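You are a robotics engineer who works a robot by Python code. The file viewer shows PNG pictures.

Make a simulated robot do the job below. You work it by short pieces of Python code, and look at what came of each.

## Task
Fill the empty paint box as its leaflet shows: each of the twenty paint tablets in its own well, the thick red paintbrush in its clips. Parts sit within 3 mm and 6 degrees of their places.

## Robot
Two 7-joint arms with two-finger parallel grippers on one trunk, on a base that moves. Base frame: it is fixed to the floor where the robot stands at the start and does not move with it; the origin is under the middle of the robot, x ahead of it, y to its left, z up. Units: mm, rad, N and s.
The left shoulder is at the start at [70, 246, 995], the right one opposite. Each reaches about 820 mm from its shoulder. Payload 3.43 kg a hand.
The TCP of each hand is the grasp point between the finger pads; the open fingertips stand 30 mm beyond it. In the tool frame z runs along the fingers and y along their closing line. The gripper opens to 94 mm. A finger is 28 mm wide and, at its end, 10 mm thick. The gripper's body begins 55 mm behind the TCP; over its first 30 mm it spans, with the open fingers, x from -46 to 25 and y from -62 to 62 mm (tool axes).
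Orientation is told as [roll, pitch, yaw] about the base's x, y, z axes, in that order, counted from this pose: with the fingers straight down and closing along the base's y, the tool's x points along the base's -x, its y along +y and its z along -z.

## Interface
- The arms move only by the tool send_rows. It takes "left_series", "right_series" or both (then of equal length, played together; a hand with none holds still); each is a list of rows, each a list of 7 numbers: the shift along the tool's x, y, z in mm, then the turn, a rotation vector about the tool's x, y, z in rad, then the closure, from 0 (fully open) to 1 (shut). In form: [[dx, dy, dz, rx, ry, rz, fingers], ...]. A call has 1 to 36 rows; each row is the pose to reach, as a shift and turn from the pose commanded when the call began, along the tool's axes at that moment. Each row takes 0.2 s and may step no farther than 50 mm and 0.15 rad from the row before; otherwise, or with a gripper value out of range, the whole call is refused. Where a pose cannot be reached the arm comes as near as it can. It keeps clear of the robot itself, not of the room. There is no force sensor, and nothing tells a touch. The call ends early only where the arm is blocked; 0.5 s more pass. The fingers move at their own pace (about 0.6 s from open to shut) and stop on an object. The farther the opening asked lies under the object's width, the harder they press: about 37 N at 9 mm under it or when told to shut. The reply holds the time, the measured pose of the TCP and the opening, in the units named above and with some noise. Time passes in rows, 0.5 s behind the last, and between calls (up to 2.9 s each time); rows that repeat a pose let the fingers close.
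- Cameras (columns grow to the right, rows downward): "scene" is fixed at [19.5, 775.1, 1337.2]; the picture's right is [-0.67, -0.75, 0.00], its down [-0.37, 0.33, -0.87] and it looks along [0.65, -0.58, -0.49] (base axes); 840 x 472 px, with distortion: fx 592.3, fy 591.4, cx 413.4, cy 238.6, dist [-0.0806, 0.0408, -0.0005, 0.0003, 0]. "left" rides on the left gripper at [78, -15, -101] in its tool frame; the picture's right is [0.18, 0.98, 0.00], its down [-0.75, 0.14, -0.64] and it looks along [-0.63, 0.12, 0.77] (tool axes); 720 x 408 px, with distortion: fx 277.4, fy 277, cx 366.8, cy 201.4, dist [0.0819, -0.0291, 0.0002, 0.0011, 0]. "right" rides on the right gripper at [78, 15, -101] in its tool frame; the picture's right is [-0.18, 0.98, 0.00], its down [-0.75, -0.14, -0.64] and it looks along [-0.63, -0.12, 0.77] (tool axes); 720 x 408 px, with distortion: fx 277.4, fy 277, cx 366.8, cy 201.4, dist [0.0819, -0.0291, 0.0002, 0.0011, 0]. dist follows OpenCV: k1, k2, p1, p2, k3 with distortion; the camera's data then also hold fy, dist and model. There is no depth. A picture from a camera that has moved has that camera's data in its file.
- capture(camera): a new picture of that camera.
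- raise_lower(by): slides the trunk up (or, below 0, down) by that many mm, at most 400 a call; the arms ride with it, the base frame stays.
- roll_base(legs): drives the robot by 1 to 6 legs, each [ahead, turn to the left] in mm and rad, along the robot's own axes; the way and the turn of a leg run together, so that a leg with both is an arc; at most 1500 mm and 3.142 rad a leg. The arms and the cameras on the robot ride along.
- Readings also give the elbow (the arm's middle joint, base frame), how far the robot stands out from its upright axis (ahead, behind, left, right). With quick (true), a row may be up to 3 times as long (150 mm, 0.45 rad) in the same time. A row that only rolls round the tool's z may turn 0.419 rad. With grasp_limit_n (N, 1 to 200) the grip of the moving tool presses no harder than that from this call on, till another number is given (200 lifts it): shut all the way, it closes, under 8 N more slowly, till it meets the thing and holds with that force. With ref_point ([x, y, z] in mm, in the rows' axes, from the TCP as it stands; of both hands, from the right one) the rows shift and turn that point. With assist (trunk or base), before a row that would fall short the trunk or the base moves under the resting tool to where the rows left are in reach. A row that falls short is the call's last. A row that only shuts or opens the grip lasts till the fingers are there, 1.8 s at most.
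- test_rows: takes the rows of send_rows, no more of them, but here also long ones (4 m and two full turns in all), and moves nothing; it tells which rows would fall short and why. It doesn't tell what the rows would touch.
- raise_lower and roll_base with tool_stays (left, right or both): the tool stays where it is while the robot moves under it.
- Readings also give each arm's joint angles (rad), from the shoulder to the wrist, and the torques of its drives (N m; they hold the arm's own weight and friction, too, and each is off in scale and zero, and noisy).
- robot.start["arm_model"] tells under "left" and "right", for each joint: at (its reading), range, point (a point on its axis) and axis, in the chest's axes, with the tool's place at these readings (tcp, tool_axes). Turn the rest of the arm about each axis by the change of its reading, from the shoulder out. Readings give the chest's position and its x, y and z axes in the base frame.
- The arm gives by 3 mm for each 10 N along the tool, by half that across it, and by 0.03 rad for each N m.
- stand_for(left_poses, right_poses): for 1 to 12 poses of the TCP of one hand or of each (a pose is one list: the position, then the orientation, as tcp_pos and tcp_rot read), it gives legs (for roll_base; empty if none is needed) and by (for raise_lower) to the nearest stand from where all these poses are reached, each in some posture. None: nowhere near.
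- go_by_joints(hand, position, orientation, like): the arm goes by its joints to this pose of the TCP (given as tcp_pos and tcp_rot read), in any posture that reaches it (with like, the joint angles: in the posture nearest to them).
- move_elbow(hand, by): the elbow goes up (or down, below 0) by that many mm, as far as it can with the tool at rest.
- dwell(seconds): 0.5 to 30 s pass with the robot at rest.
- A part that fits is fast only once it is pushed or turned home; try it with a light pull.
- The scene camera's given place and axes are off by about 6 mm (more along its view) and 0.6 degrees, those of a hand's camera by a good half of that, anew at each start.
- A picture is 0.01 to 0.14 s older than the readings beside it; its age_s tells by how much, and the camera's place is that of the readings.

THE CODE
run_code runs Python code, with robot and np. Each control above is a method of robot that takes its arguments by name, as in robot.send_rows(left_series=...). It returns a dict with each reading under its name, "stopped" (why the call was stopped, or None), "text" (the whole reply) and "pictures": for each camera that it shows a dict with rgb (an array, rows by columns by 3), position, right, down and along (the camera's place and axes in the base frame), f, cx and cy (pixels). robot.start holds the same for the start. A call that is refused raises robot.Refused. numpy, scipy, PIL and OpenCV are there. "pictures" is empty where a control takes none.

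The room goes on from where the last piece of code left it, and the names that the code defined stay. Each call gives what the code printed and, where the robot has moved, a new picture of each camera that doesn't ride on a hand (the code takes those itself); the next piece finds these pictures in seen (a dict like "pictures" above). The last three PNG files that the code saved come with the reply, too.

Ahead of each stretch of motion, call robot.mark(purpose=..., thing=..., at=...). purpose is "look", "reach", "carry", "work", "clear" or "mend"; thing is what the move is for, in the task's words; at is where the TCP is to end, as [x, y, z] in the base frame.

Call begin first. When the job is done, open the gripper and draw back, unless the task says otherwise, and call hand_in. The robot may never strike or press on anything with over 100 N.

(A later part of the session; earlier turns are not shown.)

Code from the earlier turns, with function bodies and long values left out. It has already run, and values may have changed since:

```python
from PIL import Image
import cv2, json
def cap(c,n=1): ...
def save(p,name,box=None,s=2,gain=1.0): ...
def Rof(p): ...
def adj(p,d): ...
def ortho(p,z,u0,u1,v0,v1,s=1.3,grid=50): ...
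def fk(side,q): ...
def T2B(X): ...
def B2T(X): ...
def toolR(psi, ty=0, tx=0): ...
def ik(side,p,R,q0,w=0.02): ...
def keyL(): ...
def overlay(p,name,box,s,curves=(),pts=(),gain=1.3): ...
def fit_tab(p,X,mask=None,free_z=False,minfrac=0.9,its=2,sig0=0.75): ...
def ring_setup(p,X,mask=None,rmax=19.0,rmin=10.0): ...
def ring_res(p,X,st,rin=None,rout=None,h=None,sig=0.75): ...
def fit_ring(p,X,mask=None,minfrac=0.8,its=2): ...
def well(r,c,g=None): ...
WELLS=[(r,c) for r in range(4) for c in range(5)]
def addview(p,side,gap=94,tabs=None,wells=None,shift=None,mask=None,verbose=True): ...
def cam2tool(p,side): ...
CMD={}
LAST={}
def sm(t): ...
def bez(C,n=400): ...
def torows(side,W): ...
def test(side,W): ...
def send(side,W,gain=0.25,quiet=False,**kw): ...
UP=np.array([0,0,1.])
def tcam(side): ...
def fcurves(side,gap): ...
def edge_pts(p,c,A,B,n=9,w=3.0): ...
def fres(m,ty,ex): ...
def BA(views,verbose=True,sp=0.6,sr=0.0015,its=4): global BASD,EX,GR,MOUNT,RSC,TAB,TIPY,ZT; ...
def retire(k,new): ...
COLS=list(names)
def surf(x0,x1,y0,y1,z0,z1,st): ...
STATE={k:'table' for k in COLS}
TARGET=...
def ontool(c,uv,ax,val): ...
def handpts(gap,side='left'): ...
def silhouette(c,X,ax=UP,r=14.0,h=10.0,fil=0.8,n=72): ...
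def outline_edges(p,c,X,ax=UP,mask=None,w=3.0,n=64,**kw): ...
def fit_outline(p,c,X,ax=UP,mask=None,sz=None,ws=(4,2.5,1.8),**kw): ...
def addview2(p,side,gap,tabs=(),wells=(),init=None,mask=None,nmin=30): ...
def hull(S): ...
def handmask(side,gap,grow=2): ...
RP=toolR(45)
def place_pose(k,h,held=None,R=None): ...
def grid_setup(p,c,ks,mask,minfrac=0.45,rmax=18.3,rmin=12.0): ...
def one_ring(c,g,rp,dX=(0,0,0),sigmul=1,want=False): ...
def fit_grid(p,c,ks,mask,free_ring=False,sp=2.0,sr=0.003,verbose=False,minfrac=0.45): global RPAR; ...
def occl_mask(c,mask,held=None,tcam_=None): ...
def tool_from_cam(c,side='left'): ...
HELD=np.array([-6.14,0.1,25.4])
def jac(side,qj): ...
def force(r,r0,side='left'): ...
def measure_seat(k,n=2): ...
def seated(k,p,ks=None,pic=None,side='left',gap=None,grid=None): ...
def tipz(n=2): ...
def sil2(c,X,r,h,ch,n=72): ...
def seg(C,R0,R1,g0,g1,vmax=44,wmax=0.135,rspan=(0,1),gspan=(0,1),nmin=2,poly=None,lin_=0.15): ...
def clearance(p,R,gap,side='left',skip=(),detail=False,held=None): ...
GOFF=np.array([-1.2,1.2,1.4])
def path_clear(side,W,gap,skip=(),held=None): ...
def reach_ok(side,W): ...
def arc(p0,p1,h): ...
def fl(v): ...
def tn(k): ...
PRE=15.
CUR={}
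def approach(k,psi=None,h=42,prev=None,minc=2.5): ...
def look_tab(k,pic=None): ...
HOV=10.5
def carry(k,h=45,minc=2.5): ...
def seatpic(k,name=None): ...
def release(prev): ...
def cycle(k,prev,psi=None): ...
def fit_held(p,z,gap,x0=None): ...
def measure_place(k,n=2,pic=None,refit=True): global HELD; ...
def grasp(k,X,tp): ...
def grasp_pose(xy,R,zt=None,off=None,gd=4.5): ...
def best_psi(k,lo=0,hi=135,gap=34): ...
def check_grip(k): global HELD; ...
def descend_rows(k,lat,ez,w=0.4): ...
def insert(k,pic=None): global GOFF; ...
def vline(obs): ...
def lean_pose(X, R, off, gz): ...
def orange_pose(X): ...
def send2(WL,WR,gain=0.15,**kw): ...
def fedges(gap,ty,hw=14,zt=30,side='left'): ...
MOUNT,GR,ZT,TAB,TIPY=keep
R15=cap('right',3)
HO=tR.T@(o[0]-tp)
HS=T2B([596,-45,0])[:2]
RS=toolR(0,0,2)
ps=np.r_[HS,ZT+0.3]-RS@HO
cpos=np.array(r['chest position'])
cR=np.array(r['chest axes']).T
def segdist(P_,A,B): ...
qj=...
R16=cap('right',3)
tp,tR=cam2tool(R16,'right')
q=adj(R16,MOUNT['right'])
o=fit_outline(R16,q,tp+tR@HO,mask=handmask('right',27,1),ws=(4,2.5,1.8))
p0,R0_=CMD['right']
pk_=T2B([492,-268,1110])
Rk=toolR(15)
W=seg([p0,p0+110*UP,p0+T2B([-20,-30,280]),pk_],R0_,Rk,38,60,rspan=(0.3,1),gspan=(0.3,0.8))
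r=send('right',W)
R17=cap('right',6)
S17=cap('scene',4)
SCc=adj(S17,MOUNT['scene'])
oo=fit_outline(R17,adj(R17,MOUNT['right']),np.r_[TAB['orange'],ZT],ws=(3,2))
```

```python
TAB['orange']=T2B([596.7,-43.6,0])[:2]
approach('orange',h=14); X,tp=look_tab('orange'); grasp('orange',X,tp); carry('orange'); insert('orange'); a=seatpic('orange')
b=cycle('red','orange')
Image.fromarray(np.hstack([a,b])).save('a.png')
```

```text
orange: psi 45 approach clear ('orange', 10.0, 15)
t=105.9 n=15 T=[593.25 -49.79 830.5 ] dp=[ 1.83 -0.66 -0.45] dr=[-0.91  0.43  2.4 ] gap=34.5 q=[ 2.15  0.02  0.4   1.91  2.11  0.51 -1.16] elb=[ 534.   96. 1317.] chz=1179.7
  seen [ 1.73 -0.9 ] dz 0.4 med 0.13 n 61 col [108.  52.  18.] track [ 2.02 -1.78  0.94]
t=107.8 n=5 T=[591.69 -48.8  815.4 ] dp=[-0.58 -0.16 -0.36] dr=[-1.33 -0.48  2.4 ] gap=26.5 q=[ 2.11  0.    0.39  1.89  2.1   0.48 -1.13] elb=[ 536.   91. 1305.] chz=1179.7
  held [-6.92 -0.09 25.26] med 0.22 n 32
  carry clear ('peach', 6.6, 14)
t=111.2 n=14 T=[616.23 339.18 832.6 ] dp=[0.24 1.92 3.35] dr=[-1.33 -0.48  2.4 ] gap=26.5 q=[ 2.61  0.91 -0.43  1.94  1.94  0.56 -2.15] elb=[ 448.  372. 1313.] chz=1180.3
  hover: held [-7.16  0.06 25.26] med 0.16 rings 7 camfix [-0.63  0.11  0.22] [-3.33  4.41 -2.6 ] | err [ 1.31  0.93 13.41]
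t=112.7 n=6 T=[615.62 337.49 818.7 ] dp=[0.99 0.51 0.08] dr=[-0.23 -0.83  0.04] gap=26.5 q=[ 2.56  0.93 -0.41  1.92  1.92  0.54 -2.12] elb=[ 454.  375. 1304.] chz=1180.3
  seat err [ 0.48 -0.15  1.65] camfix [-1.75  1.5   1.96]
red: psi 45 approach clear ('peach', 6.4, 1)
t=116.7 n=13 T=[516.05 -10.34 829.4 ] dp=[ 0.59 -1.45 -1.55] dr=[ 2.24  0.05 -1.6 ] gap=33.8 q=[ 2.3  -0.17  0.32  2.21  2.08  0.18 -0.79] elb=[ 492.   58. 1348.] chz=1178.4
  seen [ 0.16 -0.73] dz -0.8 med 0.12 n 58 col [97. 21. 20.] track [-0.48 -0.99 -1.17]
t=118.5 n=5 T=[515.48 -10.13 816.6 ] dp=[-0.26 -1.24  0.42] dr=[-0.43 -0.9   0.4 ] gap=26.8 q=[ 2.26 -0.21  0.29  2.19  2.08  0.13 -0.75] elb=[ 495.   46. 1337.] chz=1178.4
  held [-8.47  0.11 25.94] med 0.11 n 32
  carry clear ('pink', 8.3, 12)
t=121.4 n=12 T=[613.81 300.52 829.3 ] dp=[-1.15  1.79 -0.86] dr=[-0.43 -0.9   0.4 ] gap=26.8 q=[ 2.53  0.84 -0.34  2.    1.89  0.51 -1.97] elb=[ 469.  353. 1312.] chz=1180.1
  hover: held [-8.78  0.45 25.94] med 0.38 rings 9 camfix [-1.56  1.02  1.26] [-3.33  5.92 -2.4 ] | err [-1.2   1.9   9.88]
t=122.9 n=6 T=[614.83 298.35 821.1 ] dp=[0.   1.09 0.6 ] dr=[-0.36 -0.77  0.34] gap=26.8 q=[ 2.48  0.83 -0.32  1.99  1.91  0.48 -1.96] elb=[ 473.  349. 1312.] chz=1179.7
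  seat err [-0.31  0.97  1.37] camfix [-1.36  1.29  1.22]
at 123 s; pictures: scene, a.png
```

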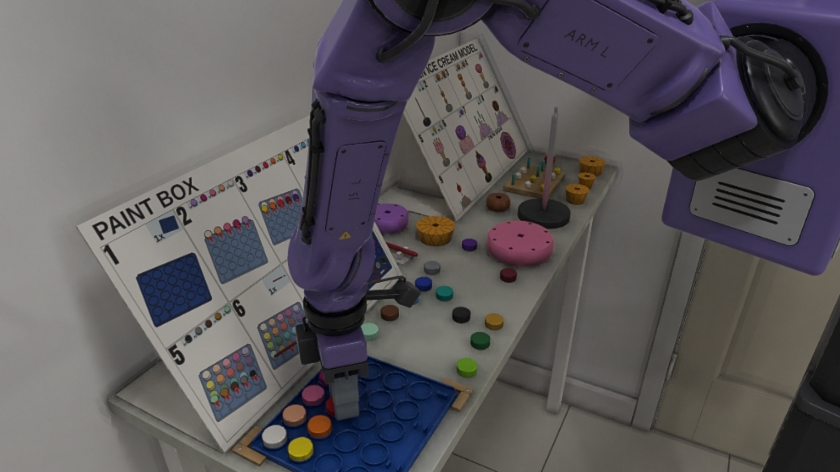

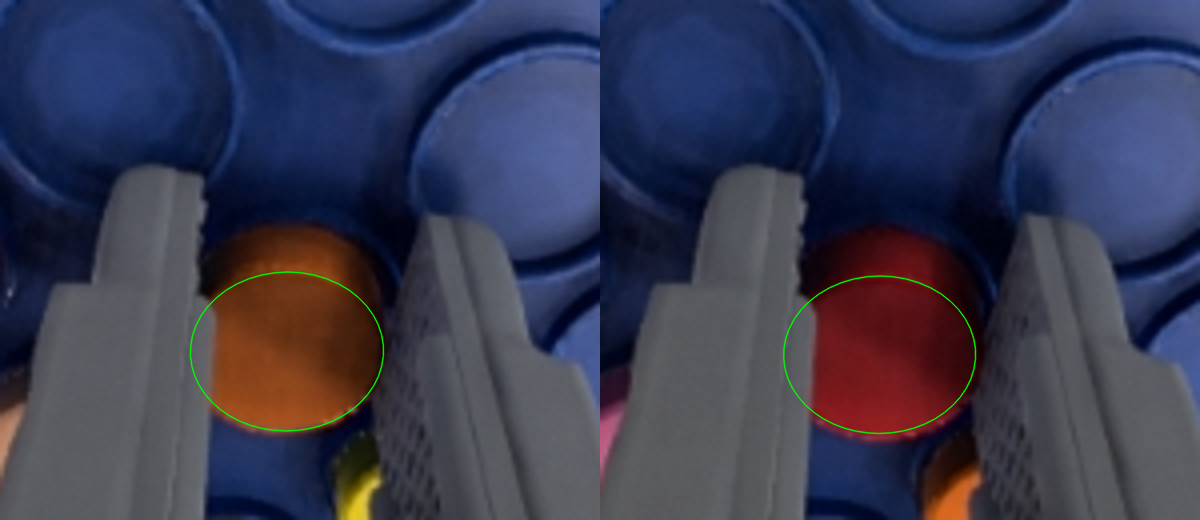

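```python
def predict(side,W,q0=None,every=3):
    r=LAST[side]; cpos=np.array(r['chest position']); cR=np.array(r['chest axes']).T; qj=np.array(r[side+'_joint angles']) if q0 is None else q0; out=[]
    for i,(p,R,g) in enumerate(W):
        qn,e=ik(side,cR.T@(p-cpos),cR.T@R,qj); st=np.abs(qn-qj).max(); qj=qn; out.append(qj)
        if every and (i%every==0 or i==len(W)-1): print(B2T(p).round(),qj,round(st,2),round(e,1),B2T(cpos+fk(side,qj)[2][3]@cR.T).round())
    return np.array(out)
for k in('maroon','violet'):
    psi,c=best_psi(k); R=toolR(psi); p0,R0_=CMD['left']; print(k,psi,c)
    W=seg(arc(p0,grasp_pose(TAB[k],R)+PRE*UP,42),R0_,R,34,34,rspan=(0.18,0.8)); predict('left',W); test('left',W)
```

```text
maroon 85 9.7
[614. 297. 830.] [ 2.52  0.82 -0.34  2.    1.92  0.5  -1.97] 0.04 0.0 [ 469.  348. 1318.]
[601. 229. 858.] [ 2.53  0.63 -0.24  2.16  1.95  0.45 -1.66] 0.19 0.0 [ 479.  301. 1352.]
[577. 109. 862.] [ 2.42  0.25  0.03  2.25  2.14  0.31 -1.04] 0.19 0.0 [ 503.  187. 1371.]
[554. -10. 860.] [ 2.36 -0.06  0.31  2.15  2.38  0.33 -0.63] 0.11 0.0 [ 493.   89. 1365.]
[539. -83. 841.] [ 2.28 -0.24  0.42  1.99  2.47  0.37 -0.48] 0.05 0.0 [ 485.   36. 1340.]
[539. -84. 831.] [ 2.25 -0.25  0.41  1.98  2.47  0.35 -0.47] 0.03 0.0 [ 487.   30. 1332.]
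14 rows: every row is in reach
violet 25 7.9
[614. 297. 829.] [ 2.52  0.82 -0.33  2.    1.92  0.5  -1.97] 0.04 0.0 [ 469.  348. 1318.]
[617. 236. 856.] [ 2.52  0.69 -0.22  2.1   1.93  0.52 -1.83] 0.08 0.0 [ 479.  315. 1342.]
[621. 122. 862.] [ 2.37  0.46  0.09  2.1   1.96  0.53 -1.64] 0.11 0.0 [ 512.  242. 1346.]
[626.  -2. 862.] [ 2.22  0.23  0.37  1.94  2.03  0.63 -1.59] 0.09 0.0 [ 533.  163. 1329.]
[ 630. -105.  856.] [ 2.07  0.04  0.54  1.68  2.08  0.77 -1.65] 0.09 0.0 [ 540.   99. 1297.]
[ 631. -142.  831.] [ 1.96 -0.06  0.56  1.52  2.09  0.8  -1.65] 0.02 0.0 [ 542.   69. 1267.]
16 rows: every row is in reach
at 123 s; pictures: scene
```

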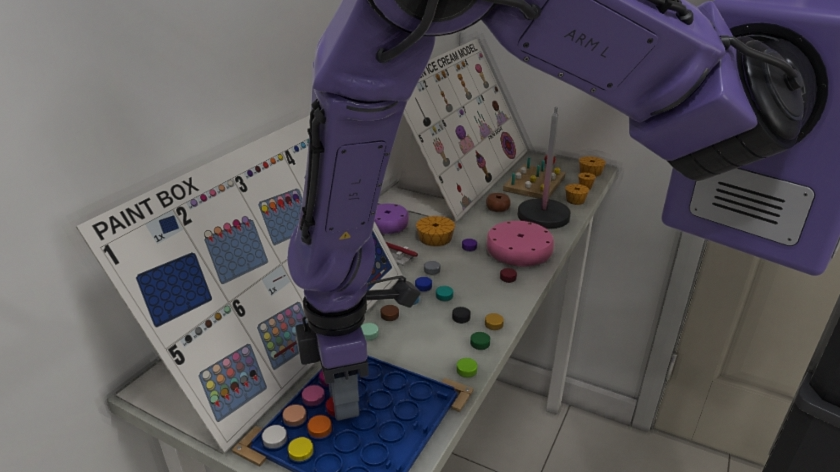

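```python
a=cycle('maroon','red'); b=cycle('violet','maroon')
Image.fromarray(np.hstack([a,b])).save('a.png')
```

```text
maroon: psi 85 approach clear ('pink', 7.8, 1)
t=126.7 n=14 T=[538.44 -84.59 831.4 ] dp=[-0.63 -0.67  0.45] dr=[ 0.25 -0.97 -3.74] gap=34.4 q=[ 2.23 -0.21  0.44  1.98  2.32  0.39 -0.37] elb=[ 496.   39. 1333.] chz=1179.7
  seen [-0.28  0.88] dz 0.0 med 0.08 n 53 col [52. 22. 24.] track [-1.4   0.34  1.96]
t=128.5 n=5 T=[541.06 -83.52 816.4 ] dp=[1.25 0.72 0.84] dr=[ 0.26 -0.97  0.26] gap=26.7 q=[ 2.18 -0.22  0.42  1.95  2.26  0.37 -0.31] elb=[ 501.   37. 1318.] chz=1178.2
  held [-6.49 -0.   25.57] med 0.14 n 33
  carry clear ('magenta', 6.4, 13)
t=131.5 n=13 T=[617.16 261.7  829.3 ] dp=[ 1.52  0.4  -0.39] dr=[ 2.18  2.29 -1.6 ] gap=26.7 q=[ 2.46  0.77 -0.24  2.04  1.85  0.49 -1.81] elb=[ 485.  332. 1321.] chz=1180.5
  hover: held [-6.64  0.09 25.57] med 0.15 rings 10 camfix [-1.72  0.82  1.7 ] [-3.09  5.37 -3.2 ] | err [-0.05  0.45 10.79]
t=133.1 n=6 T=[615.26 261.42 819.8 ] dp=[-0.44 -0.17  0.16] dr=[ 2.81 -0.72 -3.36] gap=26.7 q=[ 2.42  0.77 -0.22  2.03  1.84  0.47 -1.78] elb=[ 490.  330. 1315.] chz=1180.4
  seat err [-0.54 -0.16  1.47] camfix [-0.85  0.47  1.44]
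violet: psi 25 approach clear ('magenta', 5.4, 1)
t=137.3 n=15 T=[ 631.58 -141.79  830.1 ] dp=[ 0.21 -0.02 -0.85] dr=[-2.11  2.13 -4.54] gap=33.3 q=[ 1.94 -0.03  0.6   1.52  2.01  0.83 -1.62] elb=[ 548.   76. 1260.] chz=1179.2
  seen [-0.39  0.38] dz 0.3 med 0.11 n 55 col [29. 14. 40.] track [-1.81 -0.51 -0.39]
t=139.1 n=5 T=[ 630.56 -142.27  814.6 ] dp=[-0.86 -1.24 -1.43] dr=[-2.11  2.13 -4.54] gap=26.8 q=[ 1.9  -0.04  0.59  1.49  2.    0.81 -1.61] elb=[ 547.   75. 1251.] chz=1179.2
  held [-8.4  -0.   25.44] med 0.15 n 33
  carry clear ('lavender', 8.0, 14)
t=142.6 n=14 T=[613.81 223.69 830.8 ] dp=[-0.89  1.02  1.42] dr=[ 0.05 -2.24 -0.61] gap=26.7 q=[ 2.4   0.69 -0.14  2.08  1.81  0.47 -1.63] elb=[ 498.  307. 1322.] chz=1181.9
  hover: held [-8.6   0.15 25.44] med 0.16 rings 10 camfix [-2.49  1.4   1.41] [-1.82  2.88 -2.64] | err [-2.13  0.77 12.13]
t=144.1 n=6 T=[614.7  221.45 819.6 ] dp=[-0.43 -0.35  0.64] dr=[ 0.9  -0.09 -0.51] gap=26.7 q=[ 2.35  0.67 -0.13  2.06  1.82  0.44 -1.62] elb=[ 505.  303. 1317.] chz=1180.4
  seat err [0.22 0.02 1.07] camfix [-1.84  0.08  1.36]
at 144 s; pictures: scene, a.png
```

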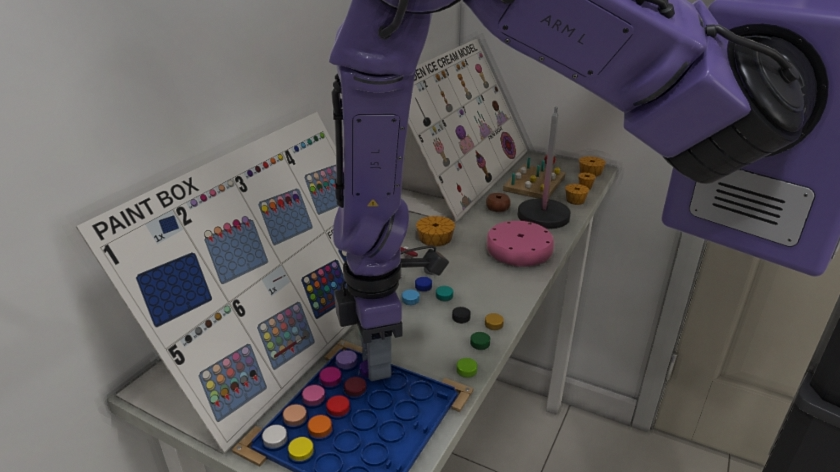

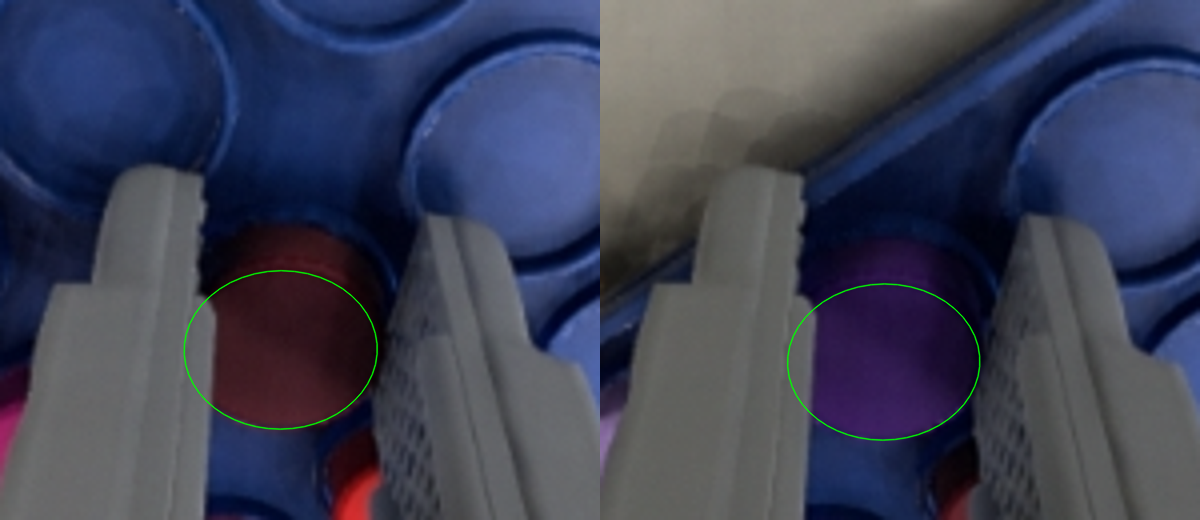

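```python
for k in('lime','dgreen'):
    psi,c=best_psi(k); R=toolR(psi); p0,R0_=CMD['left']; print(k,psi,c); pg_=grasp_pose(TAB[k],R)
    W=seg(arc(p0,pg_+PRE*UP,32),R0_,R,34,34,rspan=(0.18,0.8))+[(pg_,R,34)]+seg(arc(pg_,place_pose(k,HOV,np.array([-7,0,25.5])),36),R,RP,34,34); predict('left',W,every=2); test('left',W)
```

```text
lime 45 12.4
[614. 221. 833.] [ 2.4   0.68 -0.14  2.08  1.83  0.47 -1.65] 0.05 0.0 [ 498.  307. 1326.]
[564. 191. 853.] [ 2.49  0.51 -0.18  2.3   1.76  0.33 -1.35] 0.22 0.0 [ 491.  268. 1362.]
[508. 158. 844.] [ 2.44  0.56 -0.08  2.46  1.14  0.44 -0.74] 0.3 0.0 [ 498.  278. 1348.]
[505. 156. 816.] [ 2.3   0.63 -0.02  2.41  0.96  0.51 -0.64] 0.08 0.0 [ 515.  289. 1314.]
[510. 172. 846.] [ 2.47  0.56 -0.14  2.46  1.17  0.41 -0.79] 0.15 0.0 [ 492.  281. 1353.]
[533. 242. 856.] [ 2.64  0.64 -0.4   2.38  1.55  0.34 -1.37] 0.36 0.0 [ 459.  315. 1365.]
[558. 320. 855.] [ 2.83  0.83 -0.62  2.2   1.77  0.49 -1.94] 0.25 0.0 [ 419.  371. 1346.]
[576. 374. 842.] [ 2.88  0.96 -0.71  2.02  1.85  0.57 -2.21] 0.09 0.0 [ 406.  397. 1321.]
[577. 376. 830.] [ 2.84  0.99 -0.69  1.99  1.83  0.56 -2.19] 0.04 0.0 [ 411.  400. 1311.]
16 rows: every row is in reach
dgreen 60 9.1
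[615. 221. 832.] [ 2.4   0.68 -0.14  2.08  1.83  0.47 -1.65] 0.05 0.0 [ 498.  307. 1325.]
[579. 176. 852.] [ 2.45  0.5  -0.11  2.25  1.82  0.37 -1.29] 0.25 0.0 [ 498.  262. 1357.]
[531. 118. 851.] [ 2.41  0.08 -0.02  2.38  1.97  0.06 -0.79] 0.23 0.0 [ 498.  140. 1375.]
[512.  95. 831.] [ 2.33 -0.16  0.02  2.38  2.18 -0.13 -0.67] 0.07 0.0 [ 492.   69. 1355.]
[513.  95. 827.] [ 2.31 -0.18  0.02  2.37  2.19 -0.15 -0.68] 0.05 0.0 [ 493.   64. 1351.]
[524. 137. 852.] [ 2.41  0.05 -0.09  2.42  1.98 -0.02 -0.83] 0.13 0.0 [ 496.  136. 1376.]
[543. 212. 856.] [ 2.51  0.42 -0.29  2.36  1.85  0.18 -1.26] 0.26 0.0 [ 487.  250. 1375.]
[563. 287. 854.] [ 2.67  0.7  -0.49  2.23  1.88  0.38 -1.76] 0.24 0.0 [ 451.  334. 1357.]
[576. 336. 841.] [ 2.72  0.85 -0.58  2.09  1.9   0.46 -2.04] 0.1 0.0 [ 435.  369. 1334.]
[577. 338. 830.] [ 2.68  0.87 -0.56  2.07  1.88  0.45 -2.04] 0.04 0.0 [ 441.  371. 1326.]
18 rows: every row is in reach
at 144 s; pictures: scene
```

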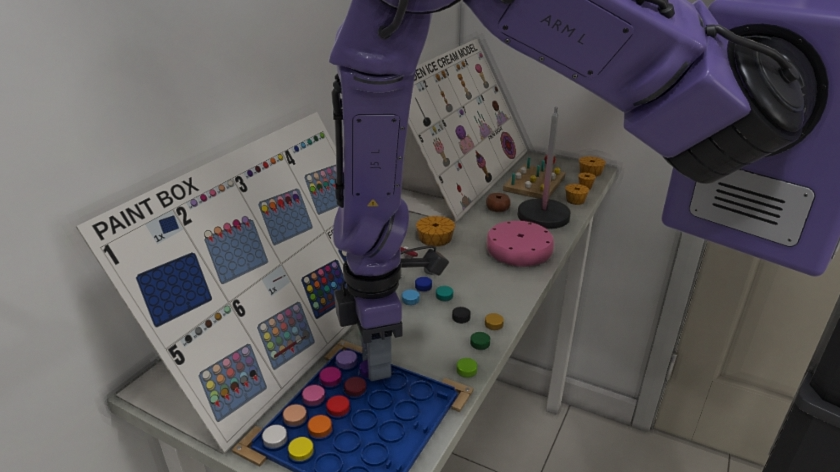

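```python
def cycle(k,prev,psi=None,ha=38,hc=42):
    if prev: release(prev)
    approach(k,psi=psi,prev=prev,h=ha); X,tp=look_tab(k); grasp(k,X,tp); carry(k,h=hc); insert(k); return seatpic(k)
a=cycle('lime','violet',ha=32,hc=36); b=cycle('dgreen','lime',ha=34,hc=38)
Image.fromarray(np.hstack([a,b])).save('a.png')
```

```text
lime: psi 45 approach clear ('lavender', 7.3, 1)
t=146.5 n=6 T=[504.98 154.22 832.1 ] dp=[ 0.83 -1.8   1.15] dr=[-0.9   0.43 -0.6 ] gap=33.8 q=[ 2.37  0.48 -0.06  2.44  1.02  0.38 -0.53] elb=[ 512.  251. 1343.] chz=1178.9
  seen [ 0.48 -0.65] dz -0.7 med 0.22 n 60 col [54. 80. 18.] track [ 0.75 -2.29 -0.47]
t=148.6 n=5 T=[504.49 157.9  815.2 ] dp=[-0.97  1.27 -0.84] dr=[-1.76 -1.38 -0.6 ] gap=26.7 q=[ 2.3   0.53 -0.05  2.41  0.93  0.42 -0.5 ] elb=[ 520.  262. 1325.] chz=1180.2
  held [-6.76 -0.07 25.13] med 0.14 n 33
  carry clear ('yellow', 6.4, 9)
t=151.0 n=9 T=[575.9  375.37 827.5 ] dp=[-1.88 -0.7  -1.47] dr=[-0.9   0.43 -0.6 ] gap=26.7 q=[ 2.22  0.39 -0.69  2.    1.13 -0.46 -0.53] elb=[ 528.  237. 1320.] chz=1180.1
  hover: held [-6.74  0.14 25.13] med 0.11 rings 4 camfix [-0.06  0.29  1.82] [-1.97  1.87 -1.52] | err [-1.93 -1.13  8.83]
t=152.4 n=6 T=[577.58 375.61 819.6 ] dp=[-1.26 -0.35 -0.05] dr=[-1.62 -1.45 -0.51] gap=26.7 q=[ 2.2   0.4  -0.67  1.97  1.13 -0.45 -0.53] elb=[ 536.  238. 1314.] chz=1180.1
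  seat err [-0.08  0.38  1.56] camfix [-0.73  0.64  0.89]
dgreen: psi 60 approach clear ('yellow', 4.8, 1)
t=155.9 n=11 T=[513.1   94.66 831.5 ] dp=[0.64 0.28 0.55] dr=[ 1.16  0.81 -0.4 ] gap=34.5 q=[ 2.31  0.23  0.12  2.39  1.19  0.29 -0.12] elb=[ 523.  170. 1349.] chz=1180.6
  seen [0.12 1.95] dz 0.3 med 0.08 n 61 col [23. 42. 26.] track [-0.05  1.47  1.54]
t=157.8 n=5 T=[513.85  96.73 817.1 ] dp=[0.54 1.56 1.46] dr=[-1.16 -0.81 -0.4 ] gap=26.7 q=[ 2.24  0.28  0.13  2.36  1.07  0.34 -0.06] elb=[ 533.  184. 1332.] chz=1180.6
  held [-6.64  0.07 25.9 ] med 0.09 n 33
  carry clear ('orange', 6.7, 10)
t=160.3 n=10 T=[576.8 337.1 832.1] dp=[-0.75 -0.8   2.52] dr=[ 3.19 -2.61 -1.61] gap=26.7 q=[ 2.27  0.32 -0.62  2.08  1.13 -0.38 -0.5 ] elb=[ 529.  220. 1332.] chz=1180.3
  hover: held [-6.63  0.33 25.9 ] med 0.16 rings 5 camfix [-1.44  0.81  2.2 ] [-2.74  1.81 -0.96] | err [-1.2  -1.09 13.09]
t=161.7 n=6 T=[578.44 338.11 821.1 ] dp=[-0.16  0.29  2.33] dr=[ 4.52 -3.07  0.63] gap=26.7 q=[ 2.24  0.36 -0.59  2.05  1.13 -0.35 -0.53] elb=[ 533.  230. 1326.] chz=1179.6
  seat err [-0.05 -0.08  0.96] camfix [-1.57  0.92  1.65]
at 162 s; pictures: scene, a.png
```

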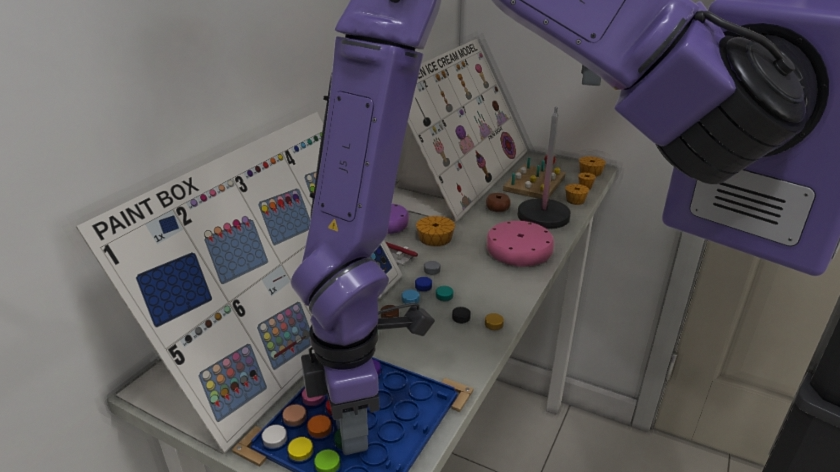

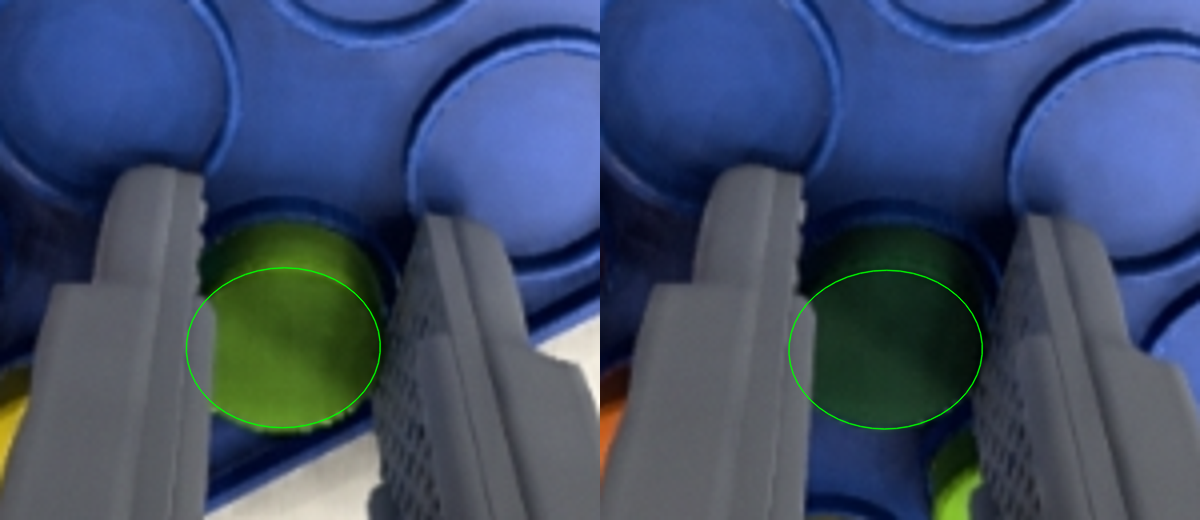

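```python
def occl_mask(c,mask,held=None,tcam_=None):
    m=np.zeros(mask.shape,np.uint8)
    for k in COLS:
        if STATE[k]=='box':
            X=well(*TARGET[k])+11.8*UP; cc=(X-c['position'])@Rof(c).T
            if cc[2]>40 and abs(cc[0]/cc[2])<1.6 and abs(cc[1]/cc[2])<1.1: cv2.fillConvexPoly(m,np.round(hull(silhouette(c,X,r=14.2,h=8))*8).astype(np.int32),1,cv2.LINE_8,3)
    if held is not None: cv2.fillConvexPoly(m,np.round(hull(silhouette(tcam('left'),held,[0,0,-1]))).astype(np.int32),1)
    return mask&(cv2.dilate(m,np.ones((3,3),np.uint8))==0)
p,c2=CUR['spic']; hm=handmask('left',27,grow=2); q=adj(p,MOUNT['left']); q=dict(q,position=q['position']+GOFF)
filled=[TARGET[j] for j in COLS if STATE[j]=='box']; empty=[TARGET[j] for j in COLS if STATE[j]=='table']
for nm,ks,mf in(('empty',empty,0.4),('filled',filled,0.15),('one',[(2,2)],0.3),('own+filled',filled+[(2,1)],0.1)):
    c=q
    for it in range(2): 
        o=fit_grid(p,c,ks,occl_mask(c,hm,HELD),minfrac=mf,sp=1.0,sr=0.003)
        if o is None: break
        c=o[0]
    if o is None: print(nm,None); continue
    tp,tR=tool_from_cam(c); print(nm,[(g['k'],round(g['frac'],2)) for g in o[3]],tp+tR@(HELD+[0,0,10])-well(2,1))
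mm=occl_mask(c2,hm,HELD); save(p['rgb']*(0.5+0.9*mm[...,None]),'a.png',None,2,1.2)
```

```text
empty [((2, 2), 0.86), ((2, 3), 0.7), ((3, 2), 1.0), ((3, 1), 0.83), ((3, 0), 0.72)] [-0.05 -0.1   0.93]
filled [((1, 4), 0.17), ((0, 2), 0.37), ((1, 3), 0.44), ((0, 3), 0.37), ((1, 2), 0.44), ((1, 0), 0.24), ((0, 1), 0.3), ((0, 4), 0.39)] [-0.05 -0.19  1.4 ]
one [((2, 2), 0.86)] [-0.02 -0.1   1.31]
own+filled [((1, 4), 0.17), ((0, 2), 0.37), ((1, 3), 0.44), ((0, 3), 0.36), ((1, 2), 0.44), ((1, 0), 0.24), ((0, 1), 0.3), ((0, 4), 0.39), ((2, 0), 0.11), ((1, 1), 0.1), ((2, 1), 0.19)] [-0.04 -0.18  1.38]
at 162 s; pictures: a.png
```

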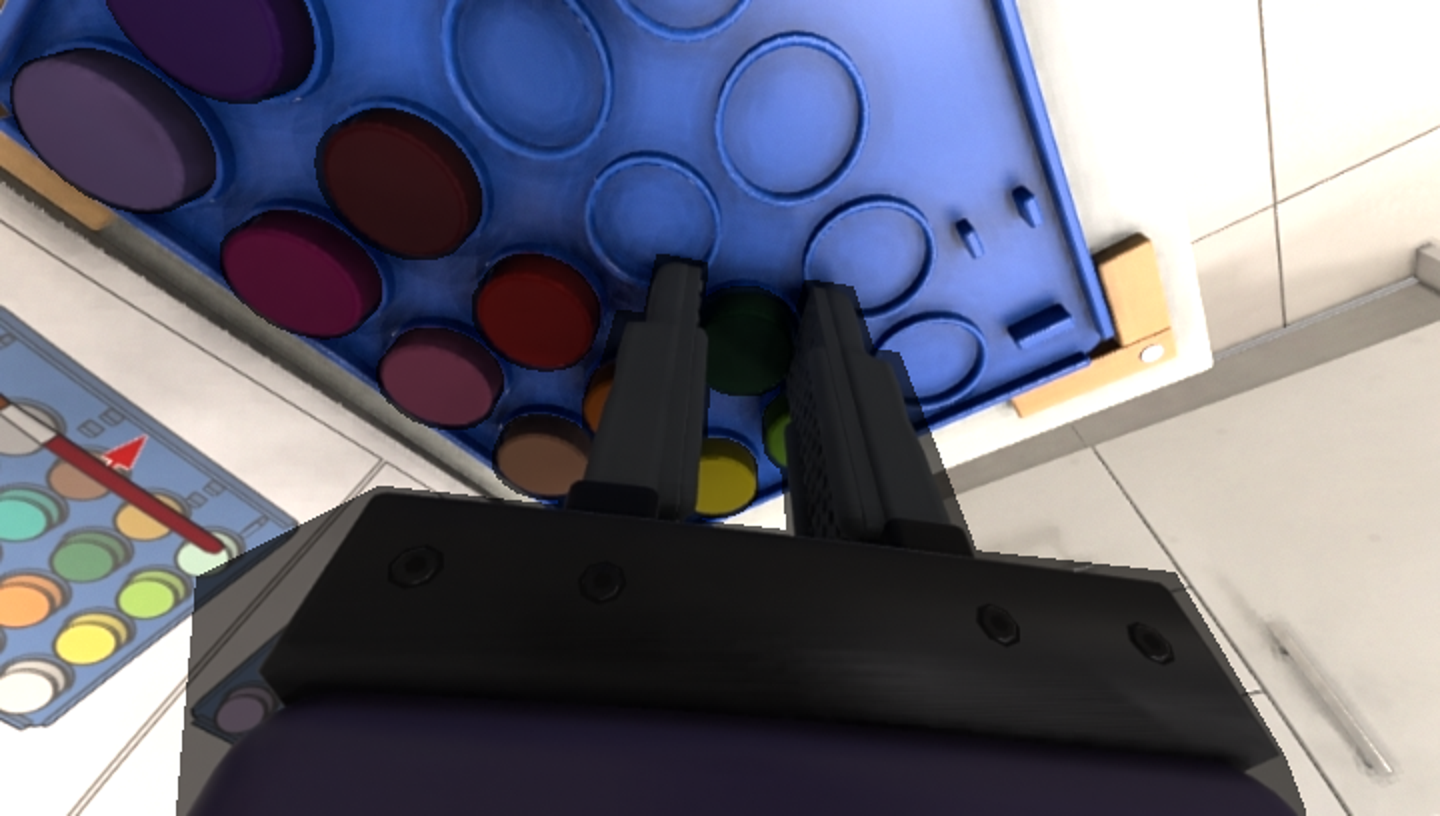

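```python
GV=[CUR['spic']]
def locate(p,gap,held=None,extra=None):
    q=adj(p,MOUNT['left']); c=dict(q,position=q['position']+GOFF); hm=handmask('left',gap,grow=2)
    if extra is not None: hm=hm&extra
    for it in range(2):
        c,d,_,gs=fit_grid(p,c,WELLS,occl_mask(c,hm,held),minfrac=0.17,sp=1.5,sr=0.004)
    GV.append((p,c)); return c,q,gs
def measure_place(k,n=2,pic=None,refit=True):
    global HELD
    p=cap('left',n); gap=LAST['left']['left_finger_gap']; o=fit_held(p,HELD[2],gap,HELD[0])
    if refit: HELD=o[0]
    c2,q,gs=locate(p,gap,HELD); tp,tR=tool_from_cam(c2); e=tp+tR@(HELD+[0,0,10])-well(*TARGET[k])
    print(f'  hover: held {o[0]} med {o[1]:.2f} rings {len(gs)} camfix {c2["position"]-q["position"]} | err {e}')
    return e,p,c2
def measure_seat(k,n=2):
    p=cap('left',n); c2,q,gs=locate(p,LAST['left']['left_finger_gap'],HELD)
    tp,tR=tool_from_cam(c2); e=tp+tR@(HELD+[0,0,10])-well(*TARGET[k]); print('  seat err',e,'rings',len(gs),'camfix',c2['position']-q['position'])
    return e,p,c2
a=cycle('teal','dgreen'); b=cycle('lblue','teal'); c_=cycle('dblue','lblue')
Image.fromarray(np.hstack([a,b,c_])).save('a.png')
```

```text
teal: psi 35 approach clear ('orange', 4.7, 1)
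t=166.5 n=12 T=[604.19  17.27 829.1 ] dp=[-1.99  0.87 -1.85] dr=[4.75 1.55 6.93] gap=33.7 q=[ 2.25 -0.17  0.11  2.    0.13 -0.28  1.1 ] elb=[ 503.   60. 1334.] chz=1180.2
  seen [1.48 0.45] dz 0.1 med 0.17 n 48 col [18. 63. 58.] track [-1.43  0.84 -1.61]
t=168.1 n=5 T=[607.36  14.85 815.2 ] dp=[ 0.35 -0.39 -1.07] dr=[-2.11  3.94 -0.08] gap=26.7 q=[ 2.2  -0.16  0.11  1.96  0.12 -0.28  1.09] elb=[ 511.   61. 1325.] chz=1180.2
  held [-5.91 -0.15 25.09] med 0.18 n 34
  carry clear ('red', 5.7, 11)
t=170.8 n=11 T=[577.98 298.42 828.6 ] dp=[ 0.41 -1.74  0.05] dr=[ 3.67 -3.94 -1.61] gap=26.7 q=[ 2.41  0.52 -0.47  2.12 -0.16 -0.17  0.6 ] elb=[ 500.  275. 1345.] chz=1180.2
  hover: held [-6.15  0.02 25.09] med 0.12 rings 14 camfix [-1.32  0.99  1.66] | err [-1.03 -0.42  9.77]
t=172.4 n=6 T=[579.8  300.53 819.5 ] dp=[0.73 0.98 0.44] dr=[ 1.31 -2.5   0.63] gap=26.7 q=[ 2.38  0.53 -0.46  2.1  -0.16 -0.16  0.59] elb=[ 508.  280. 1337.] chz=1180.1
  seat err [ 0.19 -0.1   1.95] rings 14 camfix [-0.85 -0.42  1.26]
lblue: psi 80 approach clear ('red', 4.4, 1)
t=175.5 n=10 T=[653.76  47.26 829.  ] dp=[ 1.12 -0.04 -1.95] dr=[-3.81  4.41  1.52] gap=33.4 q=[ 2.2  -0.16 -0.03  1.86  0.47 -0.41  1.54] elb=[ 515.   63. 1323.] chz=1180.4
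  seen [0.4  0.27] dz 0.1 med 0.12 n 51 col [ 56.  98. 124.] track [-0.75 -0.43 -0.68]
t=177.4 n=5 T=[653.79  47.04 815.5 ] dp=[ 0.72 -0.56 -0.58] dr=[ 2.14 -0.64  3.53] gap=27.0 q=[ 2.15 -0.16 -0.03  1.84  0.46 -0.38  1.52] elb=[ 517.   59. 1313.] chz=1180.4
  held [-6.71  0.02 25.41] med 0.11 n 33
  carry clear ('maroon', 6.5, 9)
t=179.8 n=9 T=[578.44 262.76 828.4 ] dp=[ 0.25  1.43 -0.5 ] dr=[-5.38  0.32 -0.6 ] gap=26.9 q=[ 2.38  0.44 -0.39  2.16 -0.11 -0.14  0.65] elb=[ 509.  250. 1348.] chz=1180.4
  hover: held [-6.76  0.16 25.41] med 0.14 rings 11 camfix [-0.44  0.75  1.3 ] | err [-0.04  1.35 10.08]
t=181.3 n=6 T=[577.44 260.57 819.5 ] dp=[-0.01 -0.25  0.22] dr=[ 1.71 -0.47  1.49] gap=26.9 q=[ 2.34  0.44 -0.37  2.15 -0.11 -0.12  0.65] elb=[ 518.  250. 1340.] chz=1180.4
  seat err [-0.17 -0.46  1.34] rings 10 camfix [-2.01  0.91  2.24]
dblue: psi 25 approach clear ('maroon', 6.0, 1)
t=184.4 n=10 T=[647.12   8.1  829.4 ] dp=[ 0.41 -0.7  -1.55] dr=[ 1.41 -0.01 -1.54] gap=33.6 q=[ 2.19 -0.12  0.1   1.83  0.06 -0.41  1.  ] elb=[ 518.   69. 1322.] chz=1180.6
  seen [0.06 0.48] dz -0.3 med 0.12 n 60 col [14. 18. 50.] track [-0.36 -0.03 -0.05]
t=186.5 n=5 T=[646.03  10.4  817.4 ] dp=[-1.55  0.75  1.44] dr=[ 0.7  -2.12 -1.54] gap=26.3 q=[ 2.15 -0.12  0.1   1.81  0.05 -0.38  0.99] elb=[ 523.   69. 1311.] chz=1180.6
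  held [-7.29  0.15 26.18] med 0.12 n 33
  carry clear ('violet', 7.4, 9)
t=188.9 n=9 T=[579.   224.73 831.2 ] dp=[1.13 2.18 1.45] dr=[ 6.28 -0.74  1.4 ] gap=26.3 q=[ 2.35  0.33 -0.3   2.2  -0.07 -0.11  0.73] elb=[ 518.  213. 1349.] chz=1180.6
  hover: held [-7.21  0.24 26.18] med 0.25 rings 8 camfix [-1.36  1.14  1.59] | err [-0.69  2.25 12.  ]
t=190.3 n=6 T=[578.04 222.95 820.5 ] dp=[0.24 1.32 1.07] dr=[ 4.91 -1.54  1.19] gap=26.3 q=[ 2.31  0.33 -0.28  2.19 -0.07 -0.08  0.73] elb=[ 526.  212. 1342.] chz=1180.5
  seat err [-0.43  0.16  1.19] rings 8 camfix [-0.93  0.44  1.47]
at 190 s; pictures: scene, a.png
```

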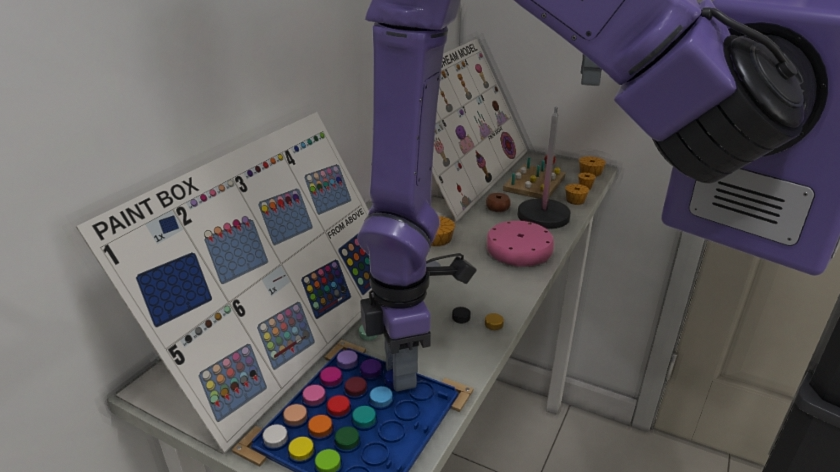

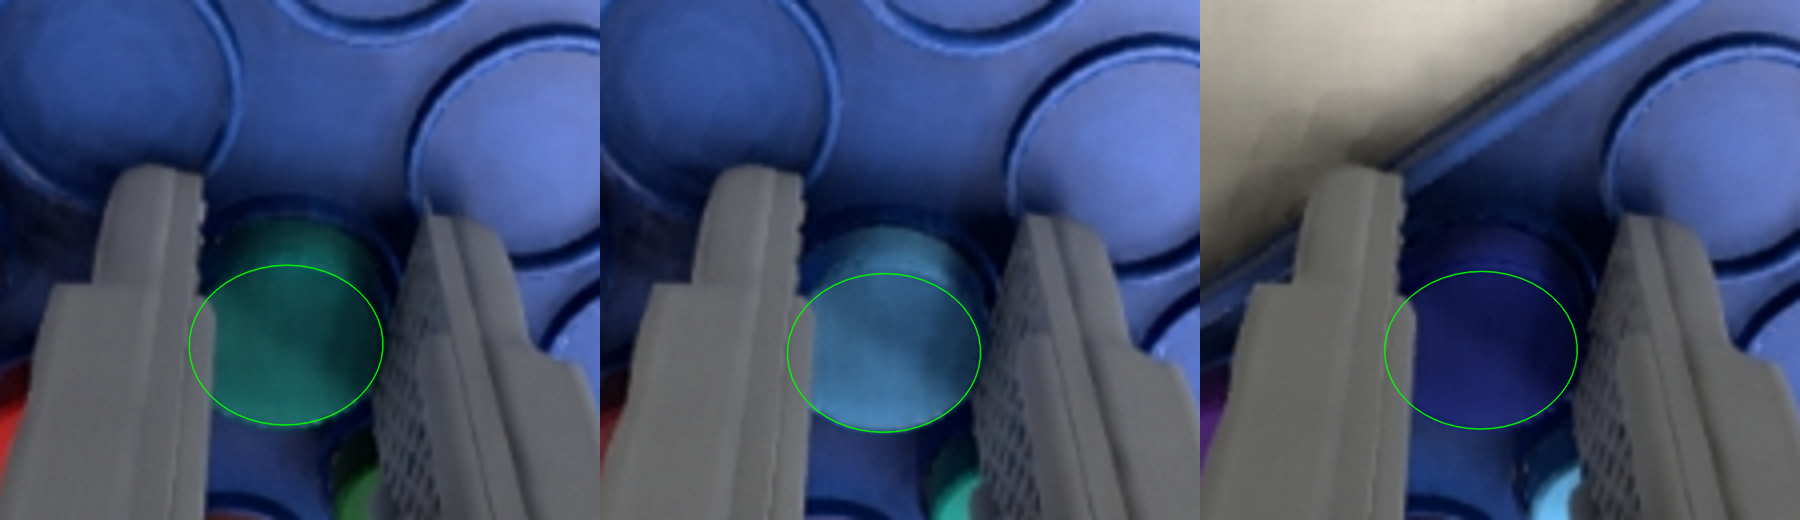

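```python
print(len(GV),[B2T(c['position']).round() for p,c in GV])
W33=B2T(well(3,2)); print('row3',W33,GR[2])
ims=[]
for i in (0,2,4,6):
    p,c=GV[i]; ims.append(ortho(dict(c,rgb=p['rgb']*1.2),GR[2],495,545,205,410,s=7.5,grid=10))
Image.fromarray(np.vstack(ims)).save('a.png')
p,c=GV[0]; save(p,'b.png',(460,80,580,200),11,1.4)
p,c=GV[4]; save(p,'c.png',(440,60,620,280),6,1.4)
```

```text
7 [array([535., 272., 918.]), array([534., 234., 926.]), array([536., 234., 918.]), array([536., 198., 927.]), array([534., 196., 918.]), array([535., 159., 929.]), array([534., 157., 918.])]
row3 [543.72 305.07 784.33] 784.3334693943473
at 190 s; pictures: a.png, b.png, c.png
```

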